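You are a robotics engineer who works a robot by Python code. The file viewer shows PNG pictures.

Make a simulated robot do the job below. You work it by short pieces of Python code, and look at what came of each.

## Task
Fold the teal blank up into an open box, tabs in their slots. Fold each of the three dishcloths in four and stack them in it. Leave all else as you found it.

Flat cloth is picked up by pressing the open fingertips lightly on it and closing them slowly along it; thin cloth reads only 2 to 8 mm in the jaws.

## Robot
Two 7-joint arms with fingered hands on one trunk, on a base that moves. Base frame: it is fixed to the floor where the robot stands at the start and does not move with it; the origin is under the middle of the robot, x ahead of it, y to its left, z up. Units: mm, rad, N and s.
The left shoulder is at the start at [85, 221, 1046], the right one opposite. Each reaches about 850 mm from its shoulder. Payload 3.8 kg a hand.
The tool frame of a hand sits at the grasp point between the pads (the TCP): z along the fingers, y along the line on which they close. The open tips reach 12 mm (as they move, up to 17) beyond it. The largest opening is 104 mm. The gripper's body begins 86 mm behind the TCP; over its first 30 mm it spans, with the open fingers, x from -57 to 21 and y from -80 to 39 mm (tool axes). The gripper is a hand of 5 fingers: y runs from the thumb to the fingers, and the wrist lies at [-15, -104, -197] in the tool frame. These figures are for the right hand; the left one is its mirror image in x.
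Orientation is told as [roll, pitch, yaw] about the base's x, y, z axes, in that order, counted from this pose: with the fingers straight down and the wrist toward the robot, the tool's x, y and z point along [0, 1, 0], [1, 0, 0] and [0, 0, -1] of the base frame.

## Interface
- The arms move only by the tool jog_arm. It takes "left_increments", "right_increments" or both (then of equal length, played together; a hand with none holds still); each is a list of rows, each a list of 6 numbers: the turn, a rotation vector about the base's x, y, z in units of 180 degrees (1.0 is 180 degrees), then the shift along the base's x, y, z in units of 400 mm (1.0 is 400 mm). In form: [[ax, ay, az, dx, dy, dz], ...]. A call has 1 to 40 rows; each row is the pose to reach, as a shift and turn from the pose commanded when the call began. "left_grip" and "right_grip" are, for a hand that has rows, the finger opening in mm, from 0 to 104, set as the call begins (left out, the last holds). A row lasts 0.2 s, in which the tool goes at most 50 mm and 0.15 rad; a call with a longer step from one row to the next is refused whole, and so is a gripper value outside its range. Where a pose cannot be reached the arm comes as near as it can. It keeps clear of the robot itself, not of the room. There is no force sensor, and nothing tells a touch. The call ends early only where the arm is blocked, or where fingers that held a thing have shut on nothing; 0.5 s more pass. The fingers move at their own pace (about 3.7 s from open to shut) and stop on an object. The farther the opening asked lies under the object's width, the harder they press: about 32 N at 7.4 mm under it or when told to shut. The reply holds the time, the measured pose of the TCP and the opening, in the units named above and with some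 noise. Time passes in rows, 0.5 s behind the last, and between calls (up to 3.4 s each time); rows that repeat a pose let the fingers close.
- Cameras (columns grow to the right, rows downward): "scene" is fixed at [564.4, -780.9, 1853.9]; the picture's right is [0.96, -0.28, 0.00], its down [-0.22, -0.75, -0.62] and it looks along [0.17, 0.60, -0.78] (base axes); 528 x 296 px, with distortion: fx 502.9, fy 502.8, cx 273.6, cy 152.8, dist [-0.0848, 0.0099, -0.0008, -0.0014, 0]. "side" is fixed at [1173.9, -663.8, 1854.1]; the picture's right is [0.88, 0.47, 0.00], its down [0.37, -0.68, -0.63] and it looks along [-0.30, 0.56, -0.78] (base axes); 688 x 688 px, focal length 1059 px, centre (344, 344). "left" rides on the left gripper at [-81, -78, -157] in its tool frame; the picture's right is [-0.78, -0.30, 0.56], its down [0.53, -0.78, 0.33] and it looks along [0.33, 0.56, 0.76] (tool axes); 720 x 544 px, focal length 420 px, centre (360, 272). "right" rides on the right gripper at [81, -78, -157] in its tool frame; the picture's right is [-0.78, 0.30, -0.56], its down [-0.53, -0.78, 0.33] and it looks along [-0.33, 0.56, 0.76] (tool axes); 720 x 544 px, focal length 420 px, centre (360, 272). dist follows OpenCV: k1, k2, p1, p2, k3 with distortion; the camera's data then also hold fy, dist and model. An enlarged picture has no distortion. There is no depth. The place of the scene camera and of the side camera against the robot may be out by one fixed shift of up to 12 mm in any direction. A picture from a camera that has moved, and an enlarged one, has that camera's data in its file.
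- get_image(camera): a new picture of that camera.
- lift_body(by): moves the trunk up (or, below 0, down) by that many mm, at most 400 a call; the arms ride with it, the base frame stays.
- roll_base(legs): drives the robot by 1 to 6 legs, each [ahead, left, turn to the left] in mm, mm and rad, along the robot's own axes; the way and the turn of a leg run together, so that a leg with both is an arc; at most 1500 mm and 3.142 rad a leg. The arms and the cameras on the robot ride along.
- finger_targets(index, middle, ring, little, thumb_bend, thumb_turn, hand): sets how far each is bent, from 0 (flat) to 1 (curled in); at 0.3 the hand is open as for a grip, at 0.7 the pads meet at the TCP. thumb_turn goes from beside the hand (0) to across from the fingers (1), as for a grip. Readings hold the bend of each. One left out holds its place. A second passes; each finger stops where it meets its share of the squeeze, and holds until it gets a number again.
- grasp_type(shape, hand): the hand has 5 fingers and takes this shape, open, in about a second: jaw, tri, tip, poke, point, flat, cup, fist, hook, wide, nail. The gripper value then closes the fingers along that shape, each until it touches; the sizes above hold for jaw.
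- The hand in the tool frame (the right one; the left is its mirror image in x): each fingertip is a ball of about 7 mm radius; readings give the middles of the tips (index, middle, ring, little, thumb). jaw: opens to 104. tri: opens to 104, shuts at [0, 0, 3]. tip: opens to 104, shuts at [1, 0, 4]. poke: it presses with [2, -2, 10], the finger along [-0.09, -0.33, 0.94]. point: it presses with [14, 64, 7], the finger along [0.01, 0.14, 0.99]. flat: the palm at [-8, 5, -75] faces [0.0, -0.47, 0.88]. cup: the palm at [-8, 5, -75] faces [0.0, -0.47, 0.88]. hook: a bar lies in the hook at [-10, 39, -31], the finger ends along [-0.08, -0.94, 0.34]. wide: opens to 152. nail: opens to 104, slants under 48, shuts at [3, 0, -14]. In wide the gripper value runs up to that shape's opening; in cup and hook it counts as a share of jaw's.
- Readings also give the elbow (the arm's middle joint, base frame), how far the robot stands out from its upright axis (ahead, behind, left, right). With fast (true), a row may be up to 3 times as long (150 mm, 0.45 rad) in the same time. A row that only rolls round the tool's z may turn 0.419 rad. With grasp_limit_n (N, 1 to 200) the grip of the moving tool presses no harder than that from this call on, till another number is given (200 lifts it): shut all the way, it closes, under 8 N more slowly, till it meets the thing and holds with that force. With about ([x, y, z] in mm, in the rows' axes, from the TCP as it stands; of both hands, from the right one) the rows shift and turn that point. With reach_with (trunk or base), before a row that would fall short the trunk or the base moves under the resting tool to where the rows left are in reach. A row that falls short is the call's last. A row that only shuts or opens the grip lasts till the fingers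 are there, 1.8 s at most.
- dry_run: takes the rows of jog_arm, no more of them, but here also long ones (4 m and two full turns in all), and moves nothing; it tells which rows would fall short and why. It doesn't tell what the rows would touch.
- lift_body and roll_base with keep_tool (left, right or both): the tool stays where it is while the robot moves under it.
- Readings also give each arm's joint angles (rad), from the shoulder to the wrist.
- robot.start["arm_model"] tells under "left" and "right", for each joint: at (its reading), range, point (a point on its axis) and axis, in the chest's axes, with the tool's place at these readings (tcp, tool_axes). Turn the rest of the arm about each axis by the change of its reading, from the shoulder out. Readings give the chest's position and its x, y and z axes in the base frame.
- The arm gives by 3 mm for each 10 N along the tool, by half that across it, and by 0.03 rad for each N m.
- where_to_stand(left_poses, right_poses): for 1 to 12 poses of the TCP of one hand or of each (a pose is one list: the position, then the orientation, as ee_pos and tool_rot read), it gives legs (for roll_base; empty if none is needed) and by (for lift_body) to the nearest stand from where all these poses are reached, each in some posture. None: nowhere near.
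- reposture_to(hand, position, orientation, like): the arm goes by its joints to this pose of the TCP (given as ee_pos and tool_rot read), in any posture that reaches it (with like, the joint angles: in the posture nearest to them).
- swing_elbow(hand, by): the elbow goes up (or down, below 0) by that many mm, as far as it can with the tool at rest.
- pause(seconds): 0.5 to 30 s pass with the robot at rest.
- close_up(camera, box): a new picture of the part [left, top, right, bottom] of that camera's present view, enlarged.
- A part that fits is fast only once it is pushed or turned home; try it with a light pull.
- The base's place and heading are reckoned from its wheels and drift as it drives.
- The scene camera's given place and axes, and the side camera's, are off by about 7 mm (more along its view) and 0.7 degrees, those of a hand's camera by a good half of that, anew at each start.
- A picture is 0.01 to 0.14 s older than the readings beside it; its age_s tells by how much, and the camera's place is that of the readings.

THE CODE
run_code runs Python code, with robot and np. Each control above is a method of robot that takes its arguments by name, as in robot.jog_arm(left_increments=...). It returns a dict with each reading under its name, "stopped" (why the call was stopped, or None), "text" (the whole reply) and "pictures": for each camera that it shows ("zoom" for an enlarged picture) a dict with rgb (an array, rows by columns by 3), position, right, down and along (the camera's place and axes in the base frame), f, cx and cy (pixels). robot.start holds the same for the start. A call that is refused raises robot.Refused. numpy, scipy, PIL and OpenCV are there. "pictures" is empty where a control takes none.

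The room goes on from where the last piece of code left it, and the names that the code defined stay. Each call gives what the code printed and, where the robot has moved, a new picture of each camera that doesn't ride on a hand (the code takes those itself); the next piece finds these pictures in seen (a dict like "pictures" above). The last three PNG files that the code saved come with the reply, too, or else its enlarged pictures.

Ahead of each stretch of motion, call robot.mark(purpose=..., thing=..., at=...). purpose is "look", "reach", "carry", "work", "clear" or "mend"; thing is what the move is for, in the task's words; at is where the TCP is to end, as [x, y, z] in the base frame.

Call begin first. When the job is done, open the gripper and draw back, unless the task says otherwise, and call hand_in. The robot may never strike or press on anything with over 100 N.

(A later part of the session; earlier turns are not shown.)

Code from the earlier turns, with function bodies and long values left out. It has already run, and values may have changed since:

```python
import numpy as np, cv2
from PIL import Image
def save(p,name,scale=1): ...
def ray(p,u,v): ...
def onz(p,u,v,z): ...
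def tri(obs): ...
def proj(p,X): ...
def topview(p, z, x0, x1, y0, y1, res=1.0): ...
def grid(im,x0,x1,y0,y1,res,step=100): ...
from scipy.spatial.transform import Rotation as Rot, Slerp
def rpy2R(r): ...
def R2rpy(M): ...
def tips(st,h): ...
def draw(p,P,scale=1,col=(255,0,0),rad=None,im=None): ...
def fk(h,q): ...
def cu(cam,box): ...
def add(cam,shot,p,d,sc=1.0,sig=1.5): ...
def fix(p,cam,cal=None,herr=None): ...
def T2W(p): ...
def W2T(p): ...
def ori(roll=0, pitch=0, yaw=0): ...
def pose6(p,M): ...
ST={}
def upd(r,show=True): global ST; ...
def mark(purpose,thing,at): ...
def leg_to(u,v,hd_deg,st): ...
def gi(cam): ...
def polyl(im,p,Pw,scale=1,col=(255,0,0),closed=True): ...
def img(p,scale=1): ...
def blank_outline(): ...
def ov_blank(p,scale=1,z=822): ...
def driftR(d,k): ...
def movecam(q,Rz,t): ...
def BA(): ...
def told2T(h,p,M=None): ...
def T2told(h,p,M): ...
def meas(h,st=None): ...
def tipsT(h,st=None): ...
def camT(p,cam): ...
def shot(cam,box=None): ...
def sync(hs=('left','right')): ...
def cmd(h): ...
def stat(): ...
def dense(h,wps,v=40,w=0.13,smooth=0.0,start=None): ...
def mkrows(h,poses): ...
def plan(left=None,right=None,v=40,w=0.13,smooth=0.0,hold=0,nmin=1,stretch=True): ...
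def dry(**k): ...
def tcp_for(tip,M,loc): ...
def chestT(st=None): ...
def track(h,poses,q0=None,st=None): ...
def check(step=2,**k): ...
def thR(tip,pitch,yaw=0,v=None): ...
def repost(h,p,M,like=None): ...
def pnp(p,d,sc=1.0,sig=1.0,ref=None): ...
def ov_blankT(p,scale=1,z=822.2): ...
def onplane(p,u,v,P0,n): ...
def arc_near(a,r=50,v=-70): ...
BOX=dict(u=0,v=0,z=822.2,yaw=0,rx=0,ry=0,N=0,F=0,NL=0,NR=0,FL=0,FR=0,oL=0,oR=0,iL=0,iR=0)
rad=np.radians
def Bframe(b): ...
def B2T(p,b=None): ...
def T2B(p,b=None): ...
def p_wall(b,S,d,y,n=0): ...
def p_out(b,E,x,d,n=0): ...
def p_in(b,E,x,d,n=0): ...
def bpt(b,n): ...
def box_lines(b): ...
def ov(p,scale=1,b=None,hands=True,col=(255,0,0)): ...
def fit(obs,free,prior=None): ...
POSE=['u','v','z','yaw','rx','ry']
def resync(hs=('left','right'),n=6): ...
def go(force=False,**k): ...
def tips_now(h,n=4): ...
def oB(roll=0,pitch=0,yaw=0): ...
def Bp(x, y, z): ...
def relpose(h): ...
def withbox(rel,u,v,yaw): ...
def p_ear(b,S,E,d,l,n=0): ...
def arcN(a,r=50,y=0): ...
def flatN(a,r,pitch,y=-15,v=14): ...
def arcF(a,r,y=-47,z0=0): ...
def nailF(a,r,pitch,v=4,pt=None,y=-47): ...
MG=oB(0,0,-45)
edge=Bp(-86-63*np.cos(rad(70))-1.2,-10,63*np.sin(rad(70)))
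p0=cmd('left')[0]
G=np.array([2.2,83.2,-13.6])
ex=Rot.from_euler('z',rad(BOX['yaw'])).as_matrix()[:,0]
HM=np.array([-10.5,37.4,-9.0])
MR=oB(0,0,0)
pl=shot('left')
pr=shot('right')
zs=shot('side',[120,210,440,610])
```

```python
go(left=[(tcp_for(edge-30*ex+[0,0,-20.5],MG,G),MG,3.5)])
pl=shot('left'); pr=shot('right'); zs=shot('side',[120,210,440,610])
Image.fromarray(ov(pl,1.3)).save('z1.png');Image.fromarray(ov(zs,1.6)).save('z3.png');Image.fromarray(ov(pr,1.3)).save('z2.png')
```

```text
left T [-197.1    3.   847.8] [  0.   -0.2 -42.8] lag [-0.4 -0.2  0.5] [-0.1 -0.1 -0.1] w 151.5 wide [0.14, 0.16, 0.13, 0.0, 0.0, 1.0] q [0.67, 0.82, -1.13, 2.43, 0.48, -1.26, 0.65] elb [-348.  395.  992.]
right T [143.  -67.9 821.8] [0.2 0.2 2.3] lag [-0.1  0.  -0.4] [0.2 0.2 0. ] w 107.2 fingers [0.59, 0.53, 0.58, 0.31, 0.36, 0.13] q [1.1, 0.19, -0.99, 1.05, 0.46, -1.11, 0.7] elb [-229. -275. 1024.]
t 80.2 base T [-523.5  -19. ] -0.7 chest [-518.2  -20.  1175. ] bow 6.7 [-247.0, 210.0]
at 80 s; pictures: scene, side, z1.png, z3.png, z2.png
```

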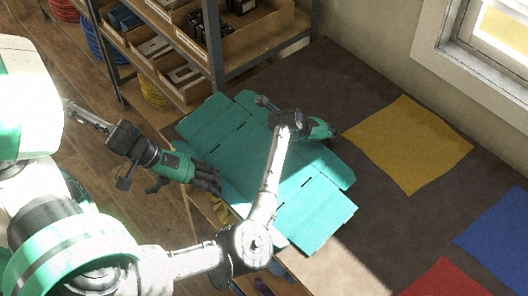

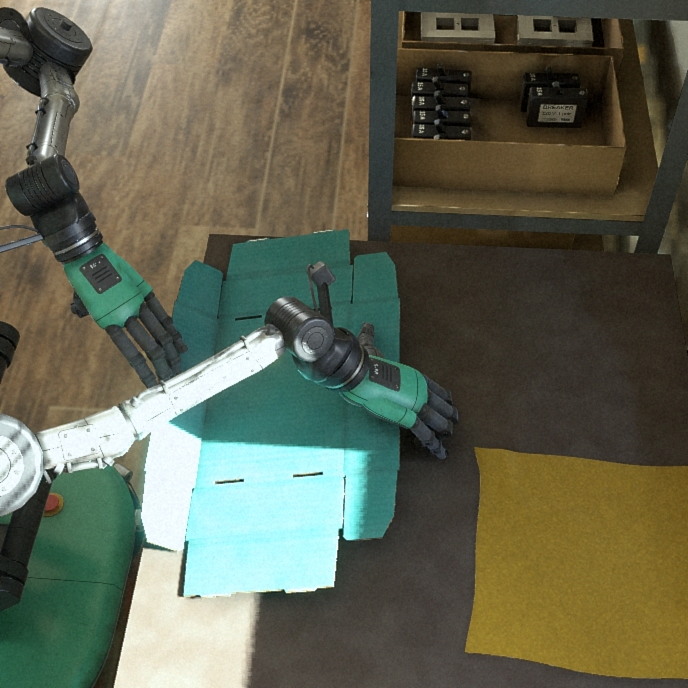

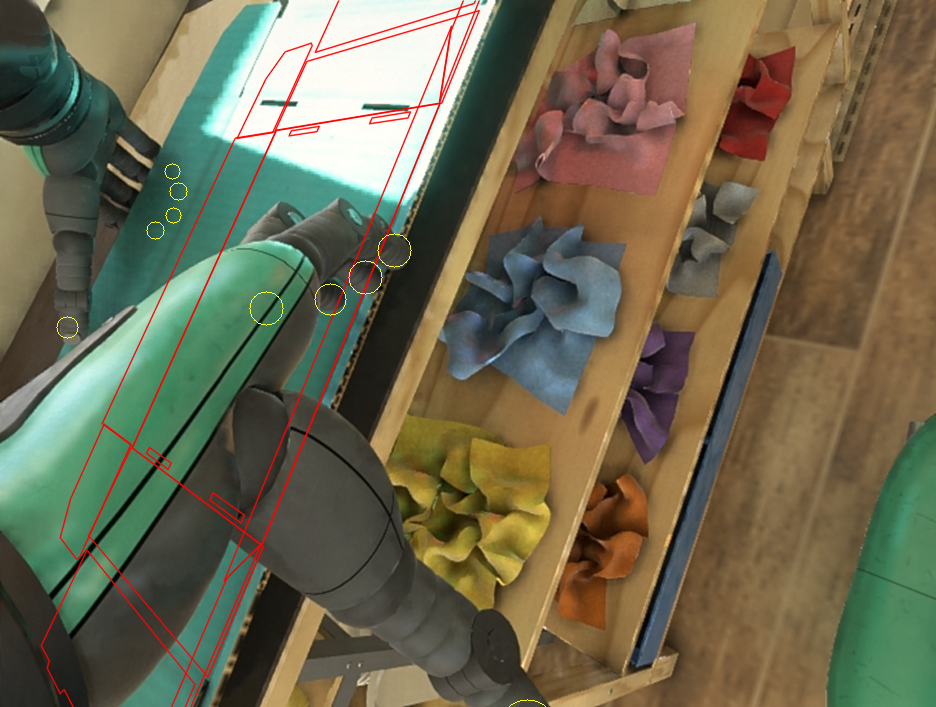

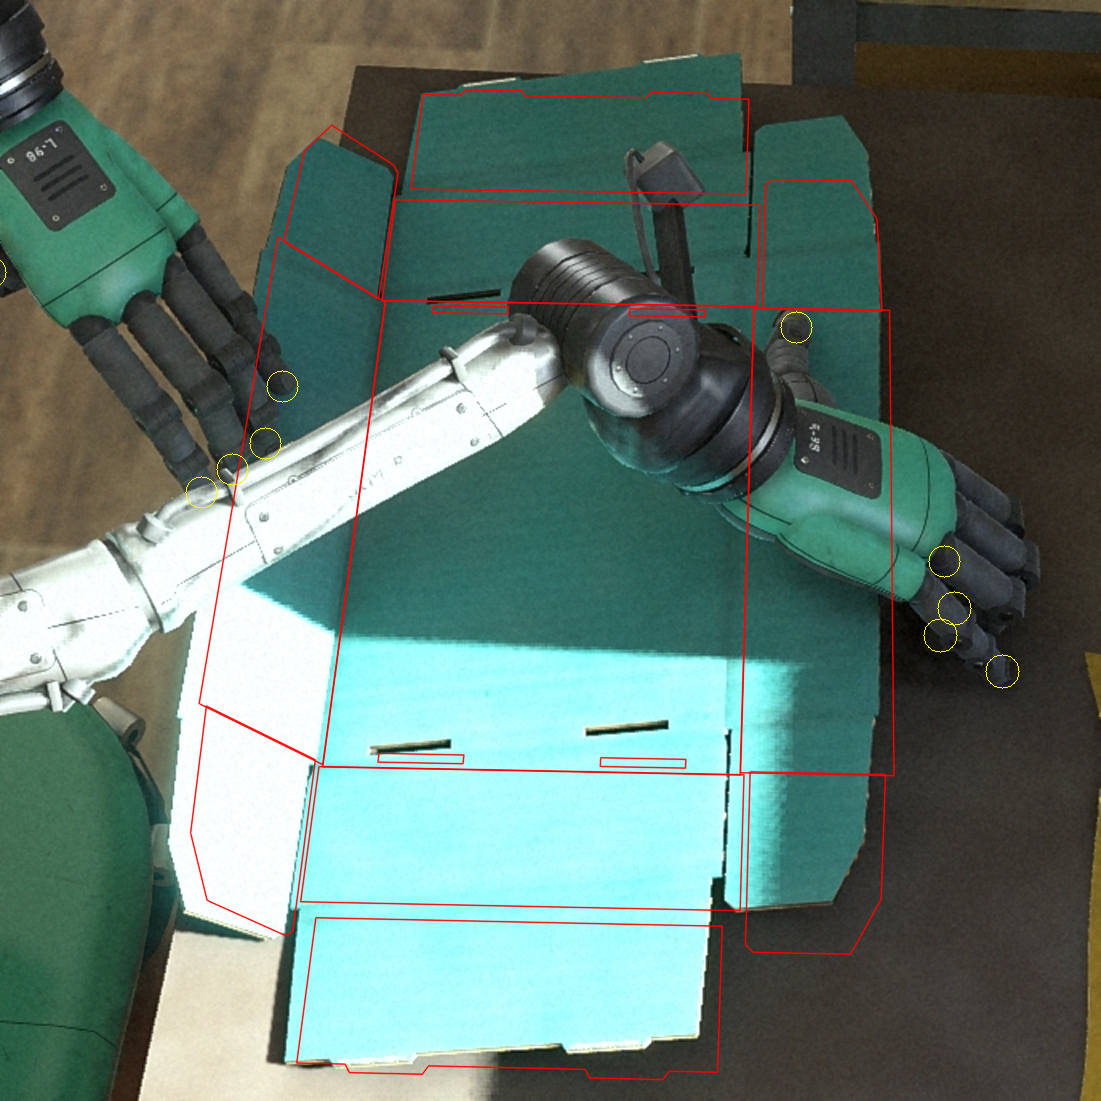

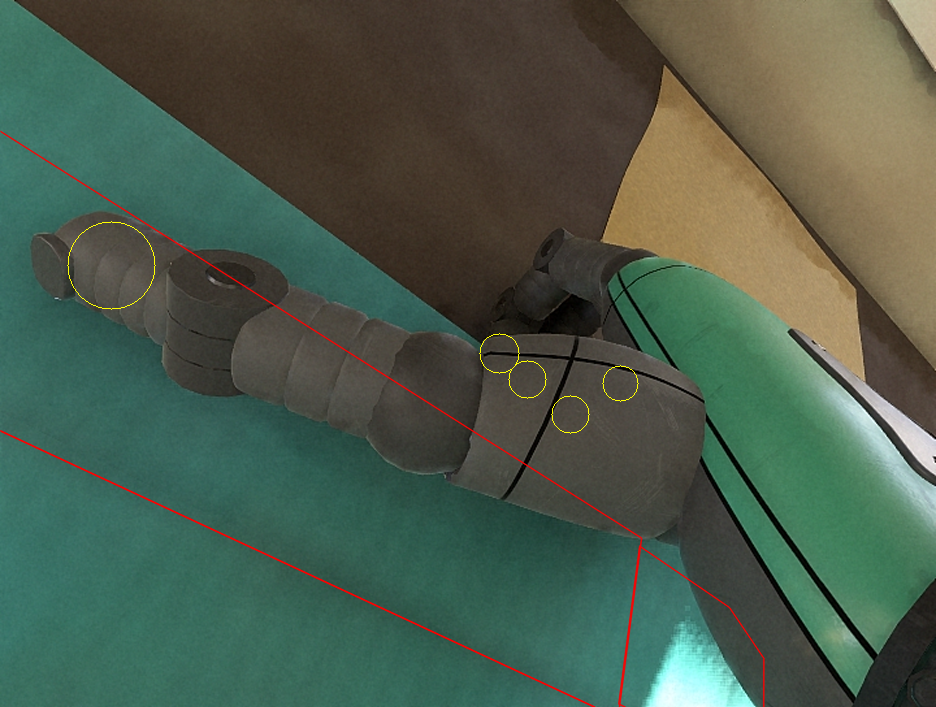

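```python
B0=dict(BOX); BOX['ry']=-10; BOX['z']=837
fit([(zs,1.6,dict(slotFR=(626,728),slotNR=(410,746),slotNL=(464,296),baseFR=(729,731),baseFL=(748,255),innerFL=(741,54),innerFR=(699,1035),innerNR=(287,1061),earAFL=(840,116),earAFR=(832,902),earANR=(185,911),earANL=(314,136)))],POSE+['N'],prior=dict(rx=(0,0.3)))
print('far edge',B2T(p_wall(BOX,'F',63,-48)),'near crease',B2T([-86,0,0]))
nc=B2T([-86,0,0]); tilt=dict(BOX)
BOX.update(ry=0,rx=0,z=822.2); c0=nc+86*Rot.from_euler('z',rad(BOX['yaw'])).as_matrix()[:,0]; BOX.update(u=c0[0],v=c0[1])
print(BOX)
if B2T(p_wall(tilt,'F',63,-48),tilt)[2]>850:
    MR=oB(0,0,0)
    mark('reach','teal blank, far wall',tcp_for(Bp(139,-48,9),MR,HM))
    go(right=[(tcp_for(Bp(139,-48,9),MR,HM),MR,10)],show=False)
    mark('clear','teal blank, near wall',tcp_for(edge+[0,0,25],MG,G))
    go(left=[(tcp_for(edge-22*ex+[0,0,-10.5],MG,G),MG,5),(tcp_for(edge-12*ex+[0,0,-2],MG,G),MG,8),(tcp_for(edge-3*ex+[0,0,8],MG,G),MG,8),(tcp_for(edge+[0,0,28],MG,G),MG,12)],smooth=0.3)
    print(T2B(tipsT('right')))
    BOX['N']=70
    pl=shot('left'); pr=shot('right'); zs=shot('side',[120,210,440,610])
    Image.fromarray(ov(pl,1.3)).save('z1.png');Image.fromarray(ov(zs,1.6)).save('z3.png')
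```

```text
{'u': 0.4, 'v': -35.7, 'z': 839.2, 'yaw': 2.0, 'rx': 0.0, 'ry': -11.2, 'N': 40.5} rms 0.67 [('innerFL', np.float64(2.6))]
far edge [148.1 -78.6 868.1] near crease [-83.9 -38.6 822.5]
{'u': np.float64(2.0074004561399335), 'v': np.float64(-35.65912683585459), 'z': 822.2, 'yaw': np.float64(1.9893274136757557), 'rx': 0, 'ry': 0, 'N': np.float64(40.45989768895419), 'F': 0, 'NL': np.float64(1.3888320715431568), 'NR': np.float64(0.5173883209539996), 'FL': 0, 'FR': 0, 'oL': np.float64(1.3735238720251217), 'oR': np.float64(-0.0785904957225318), 'iL': 0, 'iR': 0}
left T [-167.3    4.7  896.5] [  0.   -0.1 -42.8] lag [-0.5  0.2  0.7] [-0.1 -0.1 -0.1] w 151.2 wide [0.14, 0.16, 0.13, 0.0, 0.0, 1.0] q [0.79, 0.78, -1.02, 2.41, 0.67, -1.35, 0.61] elb [-321.  387. 1005.]
right T [104.8 -69.6 821.6] [0.2 0.1 1.8] lag [-0.1  0.  -0.6] [ 0.2  0.1 -0.2] w 107.2 fingers [0.59, 0.53, 0.58, 0.3, 0.36, 0.13] q [1.02, 0.29, -0.99, 1.3, 0.42, -1.21, 0.79] elb [-247. -303. 1005.]
t 83.6 base T [-523.5  -19. ] -0.7 chest [-518.1  -20.2 1175. ] bow 6.7 [-247.0, 210.0]
[[134.8 -29.4  16.4]
 [138.9 -48.1   8.3]
 [132.2 -66.1  14.5]
 [158.  -83.9  18.7]
 [ 70.4  63.6  59.3]]
at 84 s; pictures: scene, side, z1.png, z3.png
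```

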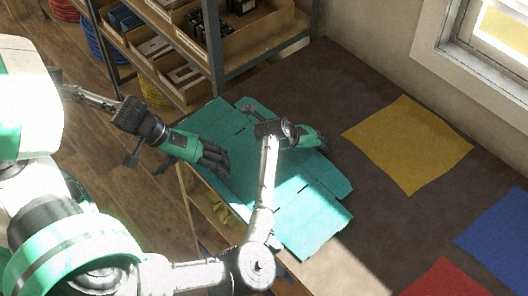

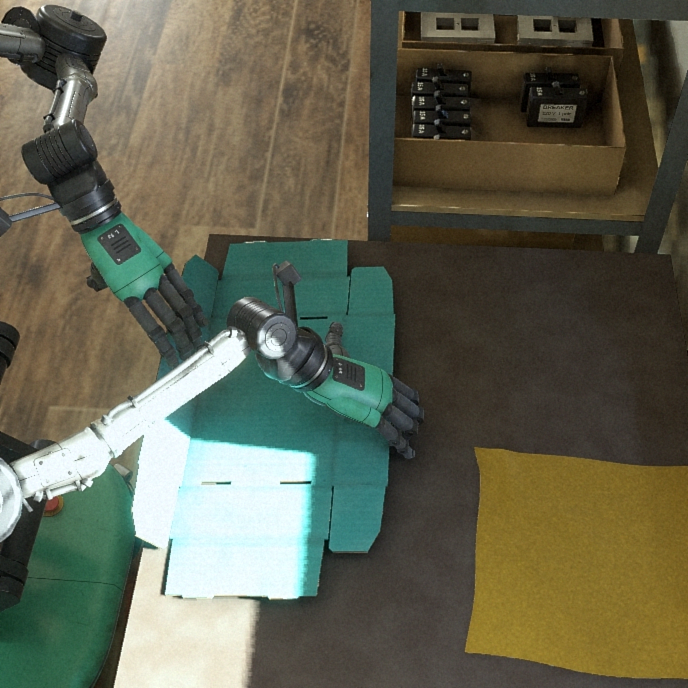

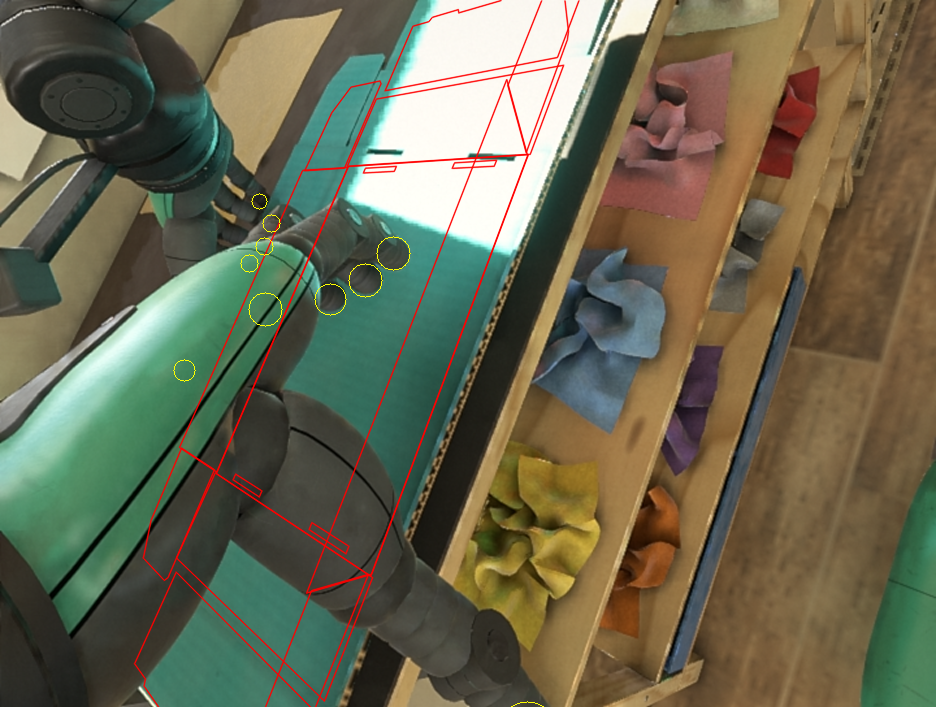

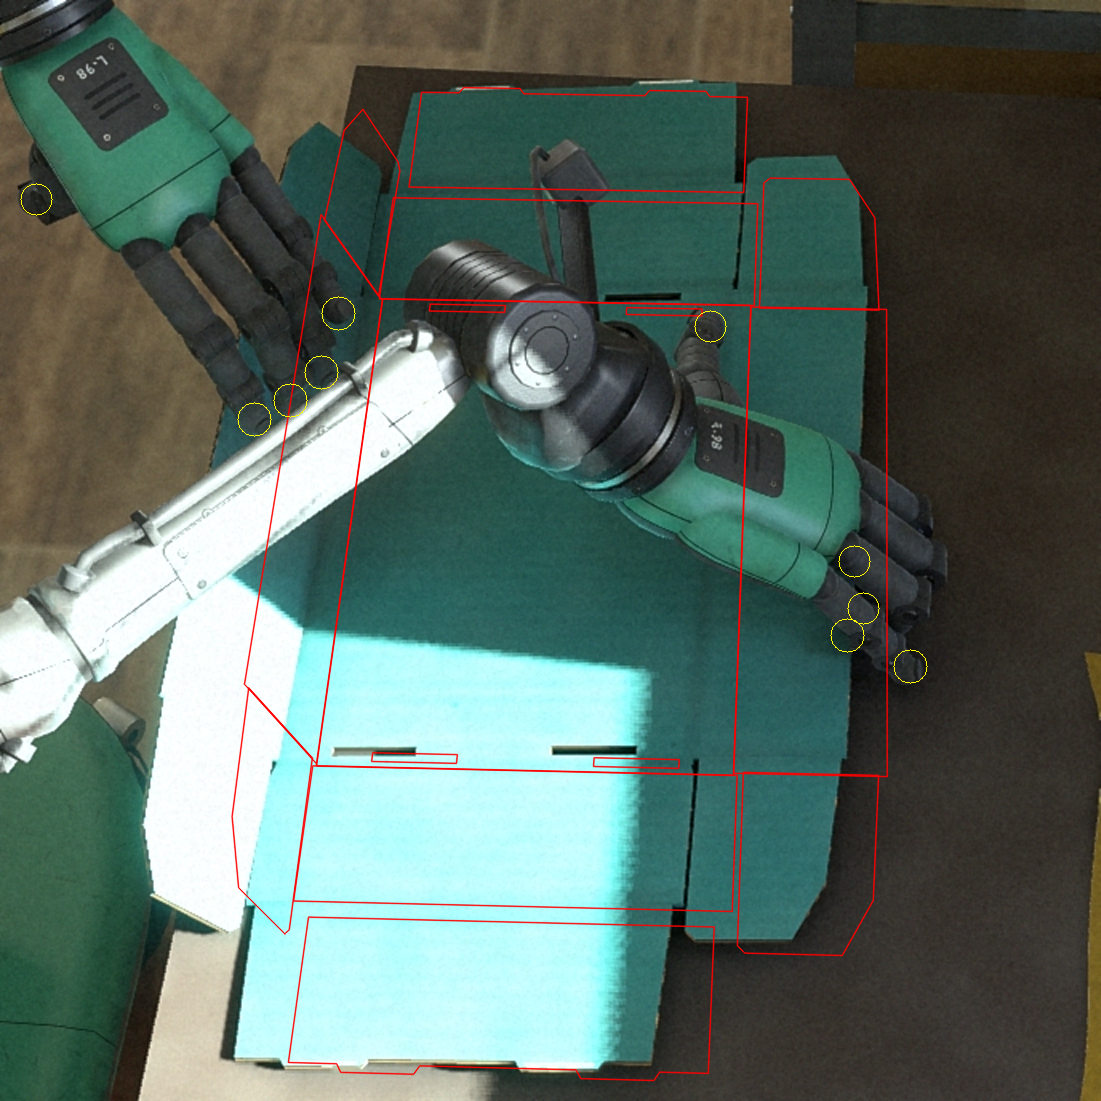

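```python
Bflat=dict(BOX); BOX['ry']=-4; BOX['z']=828;BOX['N']=52
fit([(zs,1.6,dict(slotFR=(594,750),slotNR=(375,751),slotFL=(643,297),baseFR=(696,760),baseFL=(736,289),innerFL=(736,83),innerFR=(653,1061),innerNR=(236,1057),earAFL=(836,155),earAFR=(793,938),earANR=(153,893),earCNR=(144,826),earANL=(318,123),wallFR=(845,759)))],POSE+['N','F'],prior=dict(rx=(0,0.5)))
print('far edge',B2T(p_wall(BOX,'F',63,-48)),'near crease',B2T([-86,0,0])); print(T2B(tipsT('right')))
z1_=shot('right',[290,180,520,400])
Image.fromarray(ov(z1_,1.3)).save('z1.png');Image.fromarray(ov(zs,1.6)).save('z3.png')
```

```text
{'u': -10.3, 'v': -37.0, 'z': 829.3, 'yaw': 0.3, 'rx': -0.2, 'ry': -5.8, 'N': 50.8, 'F': 0.8} rms 0.56 []
far edge [138.1 -84.4 845.5] near crease [-95.8 -37.4 820.6]
[[148.1 -23.9  -5.9]
 [151.9 -42.5 -14.5]
 [146.4 -60.8  -7.7]
 [173.1 -77.8  -6.2]
 [ 85.6  66.9  43.9]]
at 84 s; pictures: z1.png, z3.png
```

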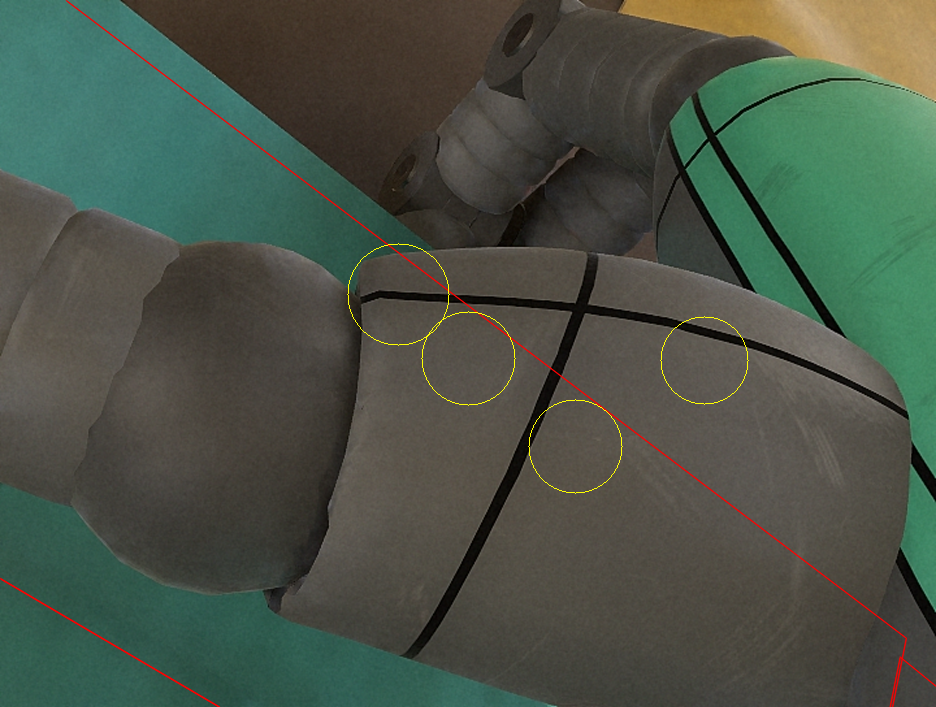

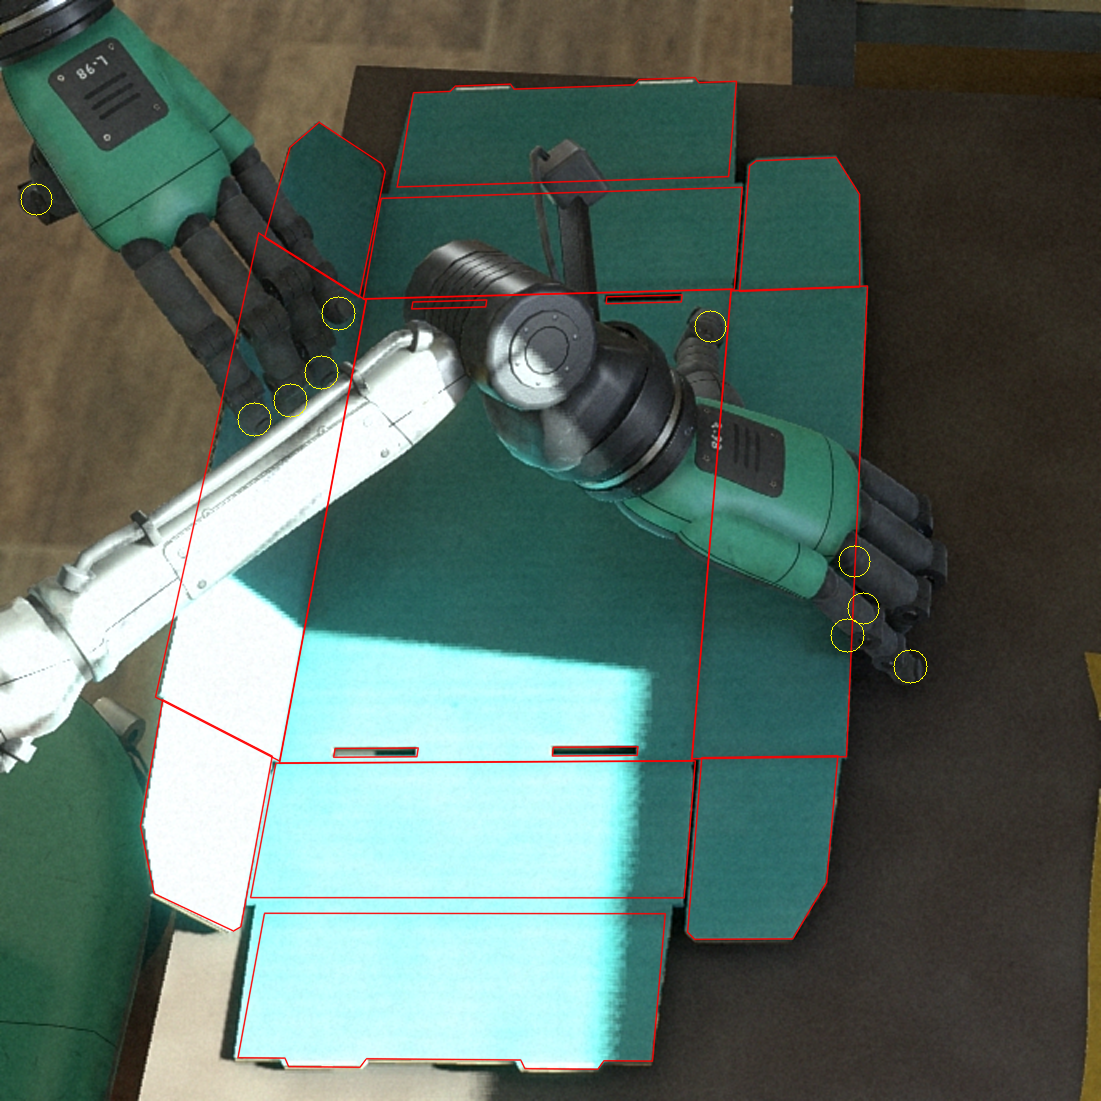

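```python
BOX.update(u=-10,v=-37,yaw=0.3,ry=0,rx=0,z=822.2,F=22)
upd(robot.finger_targets(thumb_bend=0.8,hand='right'),False)
ML=oB(0,3.5,-90)
mark('reach','teal blank, base',Bp(-8,74,14))
go(left=[(Bp(-70,80,78),oB(0,0,-68)),(Bp(-12,76,45),ML,25),(Bp(-8,76,16),ML,12)],smooth=0.6)
print(ST['right_fingertips'],T2B(tipsT('right')),T2B(tipsT('left')))
zs=shot('side',[120,210,440,610]);Image.fromarray(ov(zs,1.6)).save('z3.png')
```

```text
left T [-18.8  38.6 839.5] [  0.2   3.4 -89.9] lag [-0.4 -0.4  1.3] [-0.1 -0.2 -0.2] w 151.2 wide [0.14, 0.16, 0.13, 0.0, 0.0, 1.0] q [1.04, 0.58, -1.04, 1.5, 1.46, -1.26, -0.85] elb [-259.  335. 1028.]
right T [104.7 -69.5 821.6] [0.2 0.1 1.9] lag [-0.2  0.1 -0.6] [ 0.2  0.1 -0.1] w 56.0 fingers [0.59, 0.53, 0.58, 0.3, 0.8, 0.14] q [1.02, 0.29, -0.99, 1.3, 0.42, -1.2, 0.79] elb [-246. -303. 1006.]
t 87.5 base T [-523.5  -19. ] -0.7 chest [-518.3  -20.1 1175.6] bow 6.6 [-247.0, 210.0]
[[8.3, 33.2, -17.0], [-10.5, 37.4, -9.0], [-28.5, 30.7, -15.3], [-46.2, 56.6, -19.6], [73.3, 22.7, -43.7]] [[147.5 -24.   16.4]
 [152.2 -42.6   8.3]
 [146.  -60.8  14.5]
 [172.4 -77.8  18.7]
 [135.2  40.6  43.3]] [[-15.2  -6.7  27.3]
 [  2.6  -7.2  24.8]
 [ 19.7  -7.6  29. ]
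 [ 35.6  -4.5  50.3]
 [ -8.7 157.9  37.5]]
at 87 s; pictures: scene, side, z3.png
```

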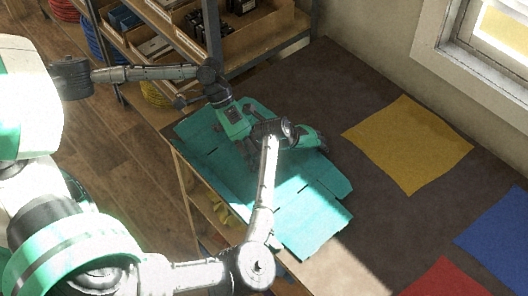

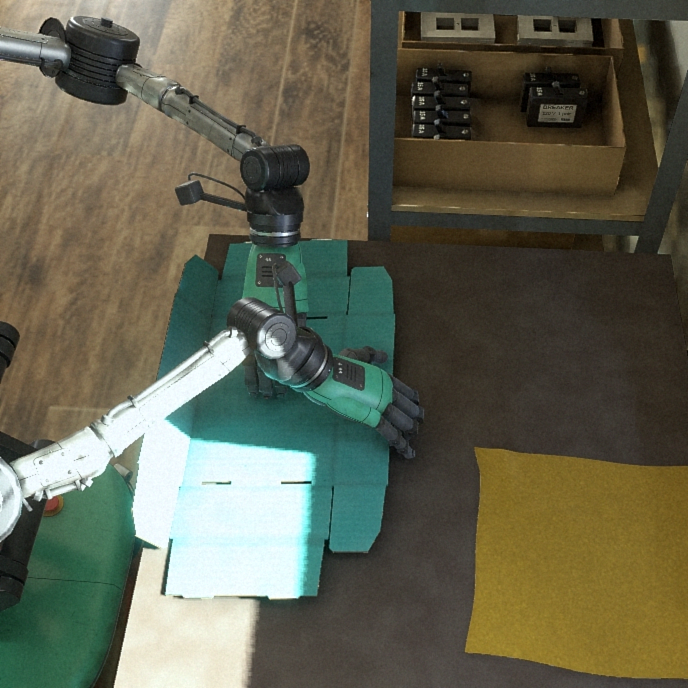

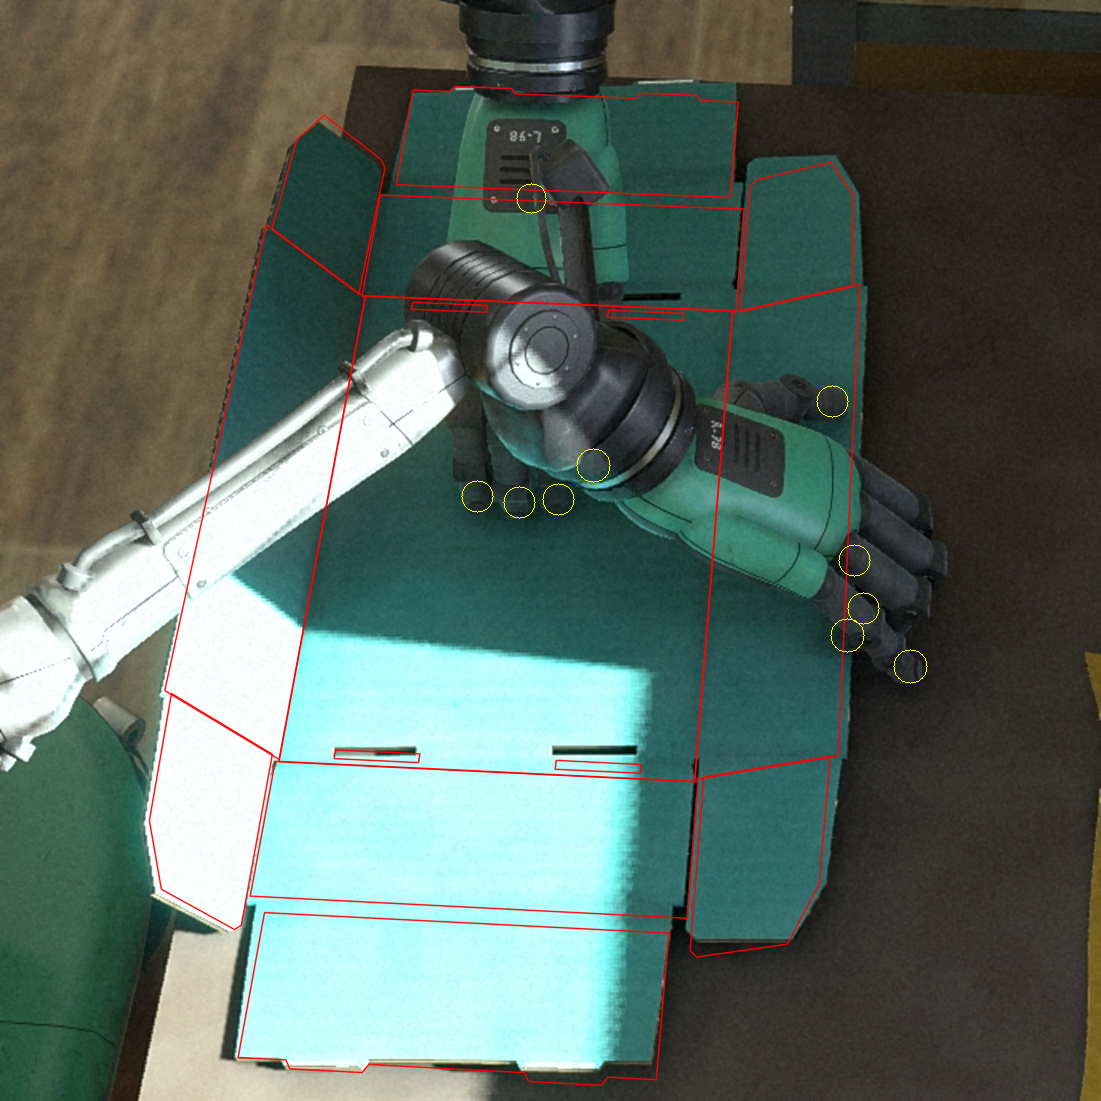

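```python
pR,MR=cmd('right'); ex=Rot.from_euler('z',rad(BOX['yaw'])).as_matrix()[:,0]
mark('work','teal blank, far wall',pR-16*ex)
go(left=[(Bp(-8,76,4),ML,5)],show=False)
go(left=[(Bp(-8,76,-2),ML,1.5),(Bp(-8,76,-23),ML,5)],right=[(pR-13*ex,MR,3.2),(pR-17*ex+[0,0,1],MR,1)])
print(T2B(tipsT('right')),T2B(tipsT('left')))
BOX['F']=32
zs=shot('side',[120,210,440,610]);Image.fromarray(ov(zs,1.6)).save('z3.png')
z1_=shot('right',[290,180,520,400]);Image.fromarray(ov(z1_,1.3)).save('z1.png')
```

```text
left T [-18.4  37.3 813.7] [  0.7  -0.2 -90.4] lag [-0.  -1.6 14.5] [-3.7 -0.7 -0.7] w 152.0 wide [0.14, 0.15, 0.13, 0.0, 0.0, 1.0] q [0.98, 0.57, -1.02, 1.45, 1.49, -1.19, -0.96] elb [-267.  334. 1014.]
right T [ 87.7 -71.1 821.8] [0.2 0.5 1.6] lag [-0.1 -1.4 -1.4] [ 0.2  0.5 -0.4] w 57.0 fingers [0.56, 0.53, 0.56, 0.3, 0.8, 0.14] q [0.99, 0.32, -0.99, 1.37, 0.41, -1.24, 0.82] elb [-254. -312. 1000.]
t 90.8 base T [-523.5  -18.9] -0.7 chest [-520.2  -19.1 1175.5] bow 6.5 [-247.0, 210.0]
[[134.1 -25.9  15.3]
 [135.3 -44.3   8.2]
 [131.1 -62.3  14. ]
 [155.3 -79.6  18.6]
 [119.   39.1  43.3]] [[-14.8  -7.6   6.5]
 [ -0.3 -10.9   7.2]
 [ 19.4  -8.2   8.8]
 [ 35.1  -3.8  29.9]
 [ -7.3 158.1   7. ]]
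at 91 s; pictures: scene, side, z3.png, z1.png
```

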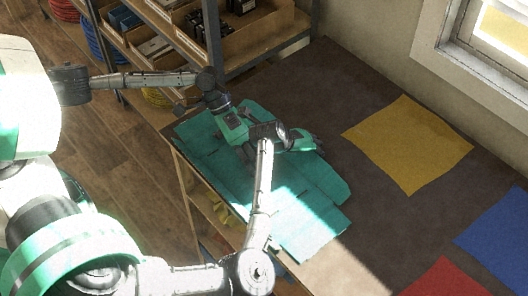

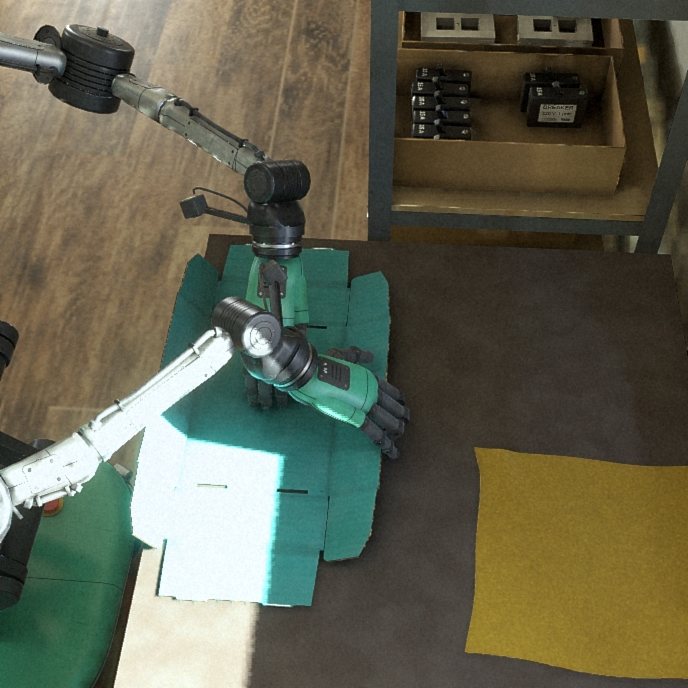

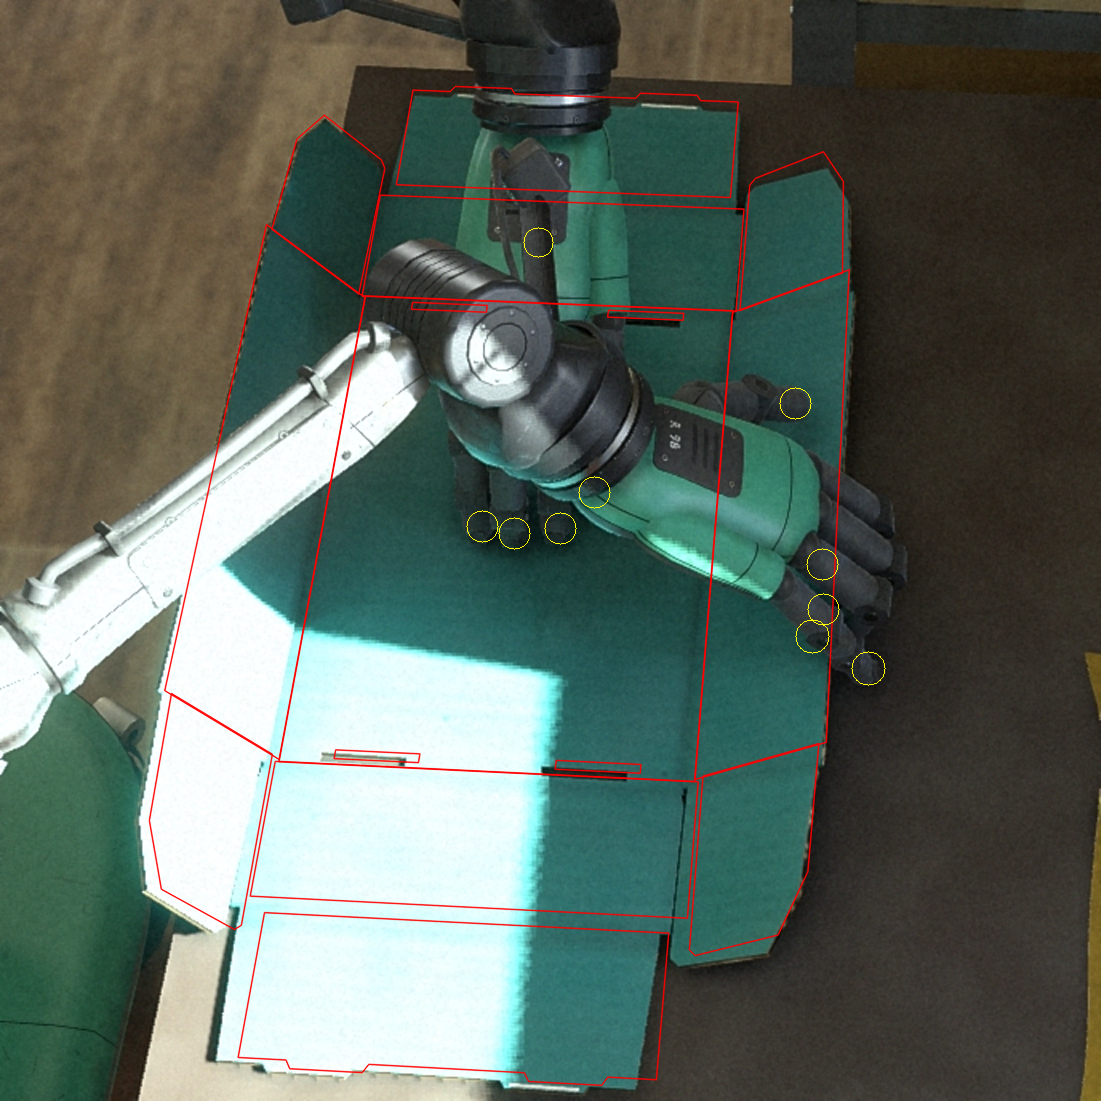

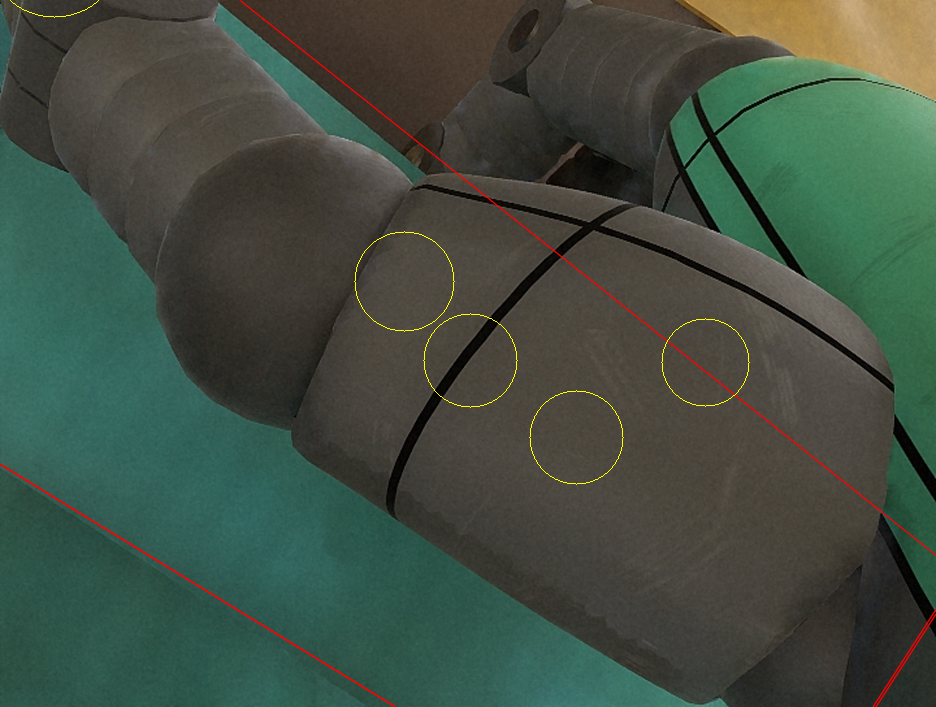

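```python
fit([(zs,1.6,dict(slotFR=(584,773),slotNR=(363,758),slotFL=(642,323),baseFR=(685,790),innerFL=(739,110),innerFR=(639,1089),innerNR=(217,1060),earAFL=(831,168),earAFR=(768,953),earANR=(145,889),earANL=(325,120),wallFR=(826,765)))],['u','v','yaw','N','F'])
print(T2B(tipsT('right')))
RING=np.array([-28.5,30.7,-15.3]); y0=T2B(cmd('right')[0]+cmd('right')[1]@RING)[1]; print(y0)
def hookF(a,r,pitch,yaw,v=9,y=None): M=oB(0,pitch,yaw); return (tcp_for(arcF(a,r,y0 if y is None else y),M,RING),M,v)
mark('work','teal blank, far wall',hookF(128,48,15,-20)[0])
go(right=[hookF(30,48,0,2),hookF(45,49,1,0),hookF(60,49,4,-5),hookF(74,49,7,-10),hookF(88,49,10,-15)],smooth=0.3)
print(T2B(tipsT('right')))
BOX['F']=90
zs=shot('side',[120,210,440,610]);Image.fromarray(ov(zs,1.6)).save('z3.png')
pr=shot('right');Image.fromarray(ov(pr,1.3)).save('z1.png')
```

```text
{'u': -13.0, 'v': -40.1, 'yaw': -0.6, 'N': 51.1, 'F': 22.9} rms 0.61 []
[[137.5 -20.6  15.3]
 [138.9 -38.9   8.2]
 [135.1 -57.   14. ]
 [159.6 -73.9  18.6]
 [121.3  44.2  43.3]]
-55.555136793423095
left T [-19.4  35.9 814.4] [  0.7  -0.6 -90.9] lag [-1.  -3.1 15.2] [-4.1 -0.7 -1.2] w 151.0 wide [0.14, 0.16, 0.13, 0.0, 0.0, 1.0] q [0.98, 0.57, -1.01, 1.46, 1.5, -1.19, -0.96] elb [-267.  335. 1013.]
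right T [ 51.5 -59.8 862. ] [  0.1  10.  -15.4] lag [-0.6  0.5  0.6] [ 0.1 -0.   0.2] w 56.2 fingers [0.59, 0.53, 0.51, 0.3, 0.8, 0.14] q [1.04, 0.24, -0.94, 1.41, 0.44, -1.61, 1.06] elb [-240. -290. 1011.]
t 92.9 base T [-523.5  -19. ] -0.7 chest [-520.4  -19.3 1174.4] bow 6.6 [-247.0, 210.0]
[[100.5 -19.7  50.6]
 [ 99.2 -39.   42.1]
 [ 94.4 -56.3  47.8]
 [110.1 -78.8  49.2]
 [112.4  44.1  79. ]]
at 93 s; pictures: scene, side, z3.png, z1.png
```

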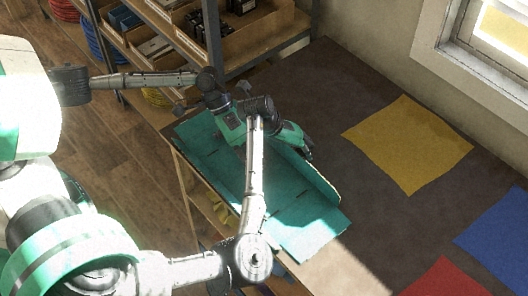

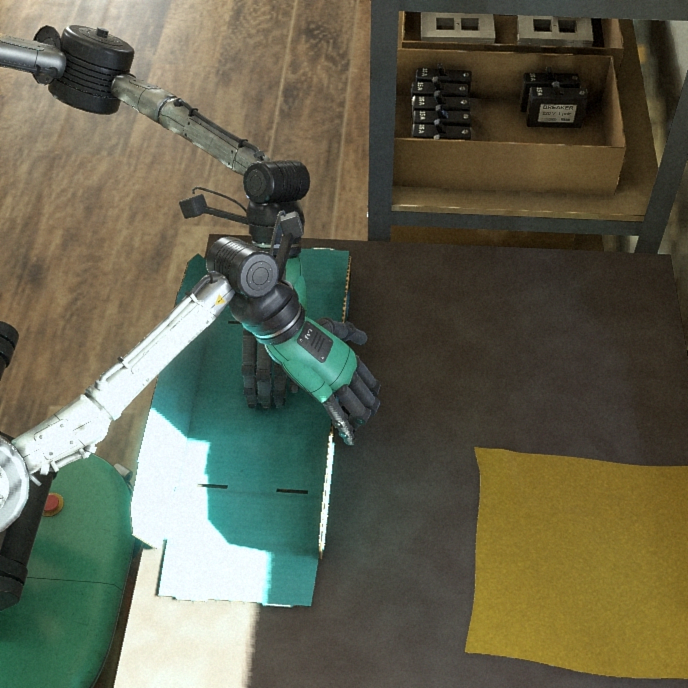

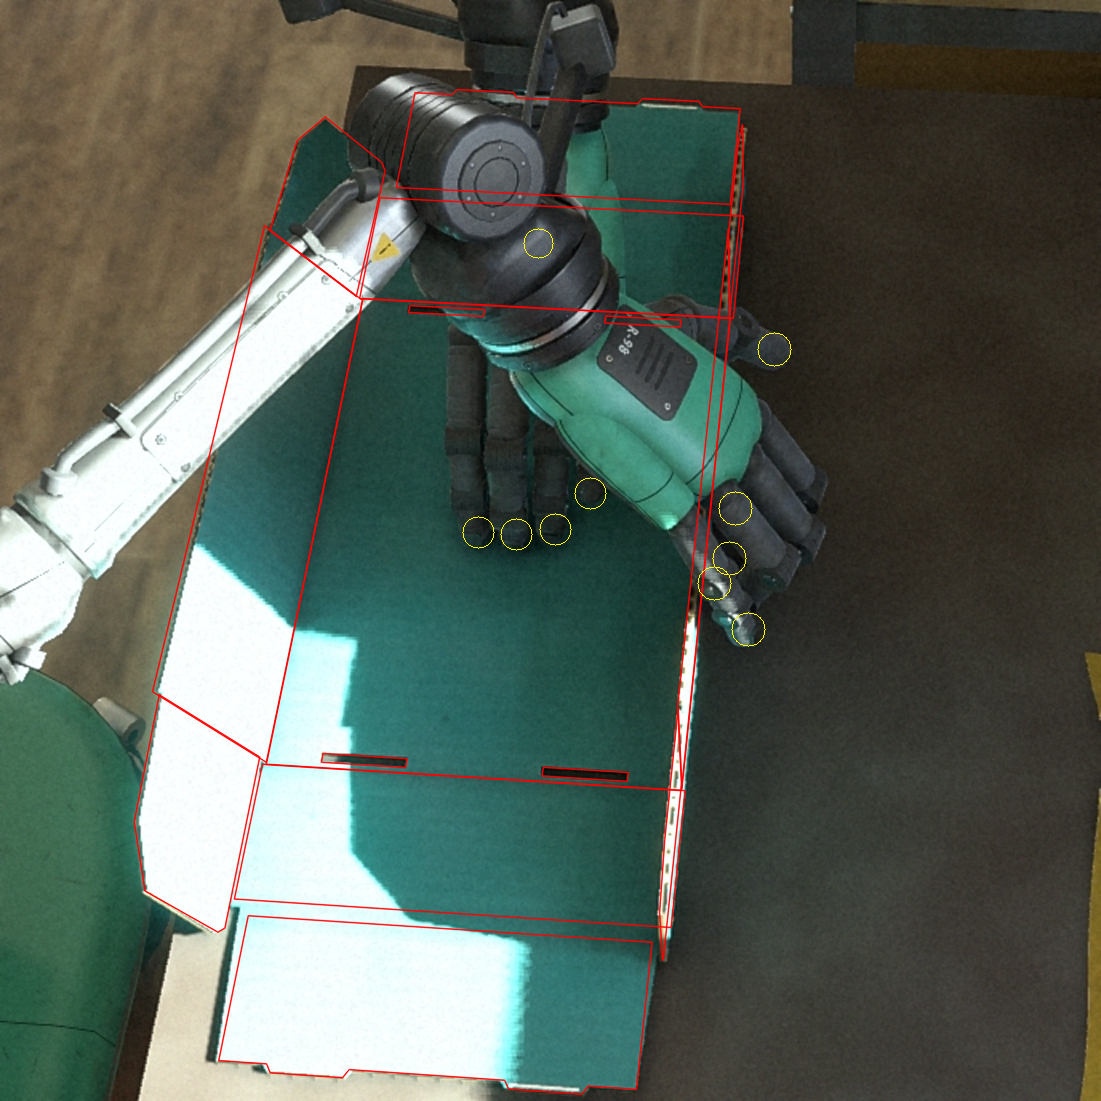

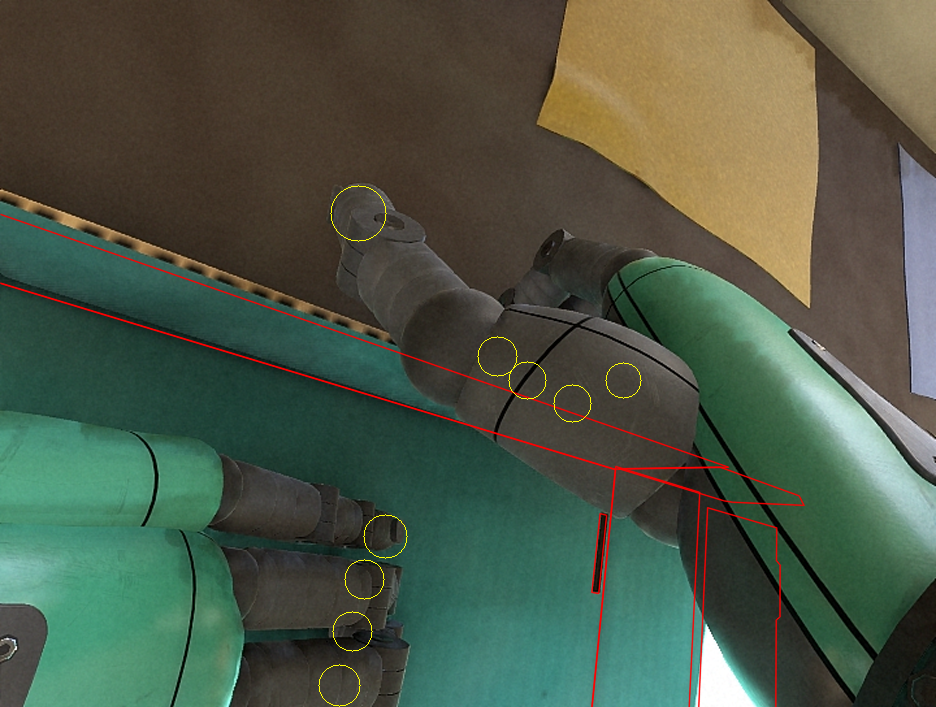

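```python
go(right=[hookF(101,49,13,-19),hookF(113,48,15,-21),hookF(125,47,17,-22)],smooth=0.3)
print(T2B(tipsT('right')))
BOX['F']=130
zs=shot('side',[120,210,440,610]);Image.fromarray(ov(zs,1.6)).save('z3.png')
pr=shot('right');Image.fromarray(ov(pr,1.3)).save('z1.png')
upd(robot.pause(seconds=5)); print(T2B(tipsT('right'))[2])
```

```text
left T [-19.9  35.8 814.7] [  0.8  -0.6 -90.9] lag [-1.5 -3.2 15.5] [-4.1 -0.8 -1.2] w 151.0 wide [0.14, 0.16, 0.13, 0.0, 0.0, 1.0] q [0.98, 0.57, -1.02, 1.46, 1.5, -1.19, -0.96] elb [-267.  334. 1013.]
right T [ 27.1 -56.8 858.2] [  0.3  16.6 -22.3] lag [-0.1  0.2  3.2] [ 0.1 -0.5  0.2] w 56.2 fingers [0.59, 0.53, 0.54, 0.3, 0.8, 0.14] q [1.04, 0.22, -0.93, 1.41, 0.5, -1.71, 1.18] elb [-240. -287. 1009.]
t 93.9 base T [-523.5  -19. ] -0.7 chest [-521.   -19.5 1174.8] bow 6.5 [-247.0, 210.0]
[[ 76.6 -21.7  42.8]
 [ 72.  -40.3  33.9]
 [ 64.9 -56.9  40.4]
 [ 78.7 -81.4  38.4]
 [ 99.2  38.9  71.7]]
left T [-19.6  35.7 814.7] [  0.8  -0.6 -90.8] lag [-1.2 -3.3 15.5] [-4.1 -0.8 -1.1] w 151.0 wide [0.14, 0.16, 0.13, 0.0, 0.0, 1.0] q [0.98, 0.57, -1.02, 1.46, 1.5, -1.19, -0.96] elb [-267.  334. 1013.]
right T [ 26.9 -56.8 858.2] [  0.3  16.6 -22.4] lag [-0.3  0.2  3.2] [ 0.1 -0.5  0.1] w 56.2 fingers [0.59, 0.53, 0.54, 0.3, 0.8, 0.14] q [1.04, 0.22, -0.93, 1.41, 0.5, -1.71, 1.18] elb [-240. -287. 1009.]
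t 98.9 base T [-523.5  -19. ] -0.7 chest [-520.9  -19.5 1174.8] bow 6.5 [-247.0, 210.0]
[ 64.6 -56.9  40.4]
at 99 s; pictures: scene, side, z3.png, z1.png
```

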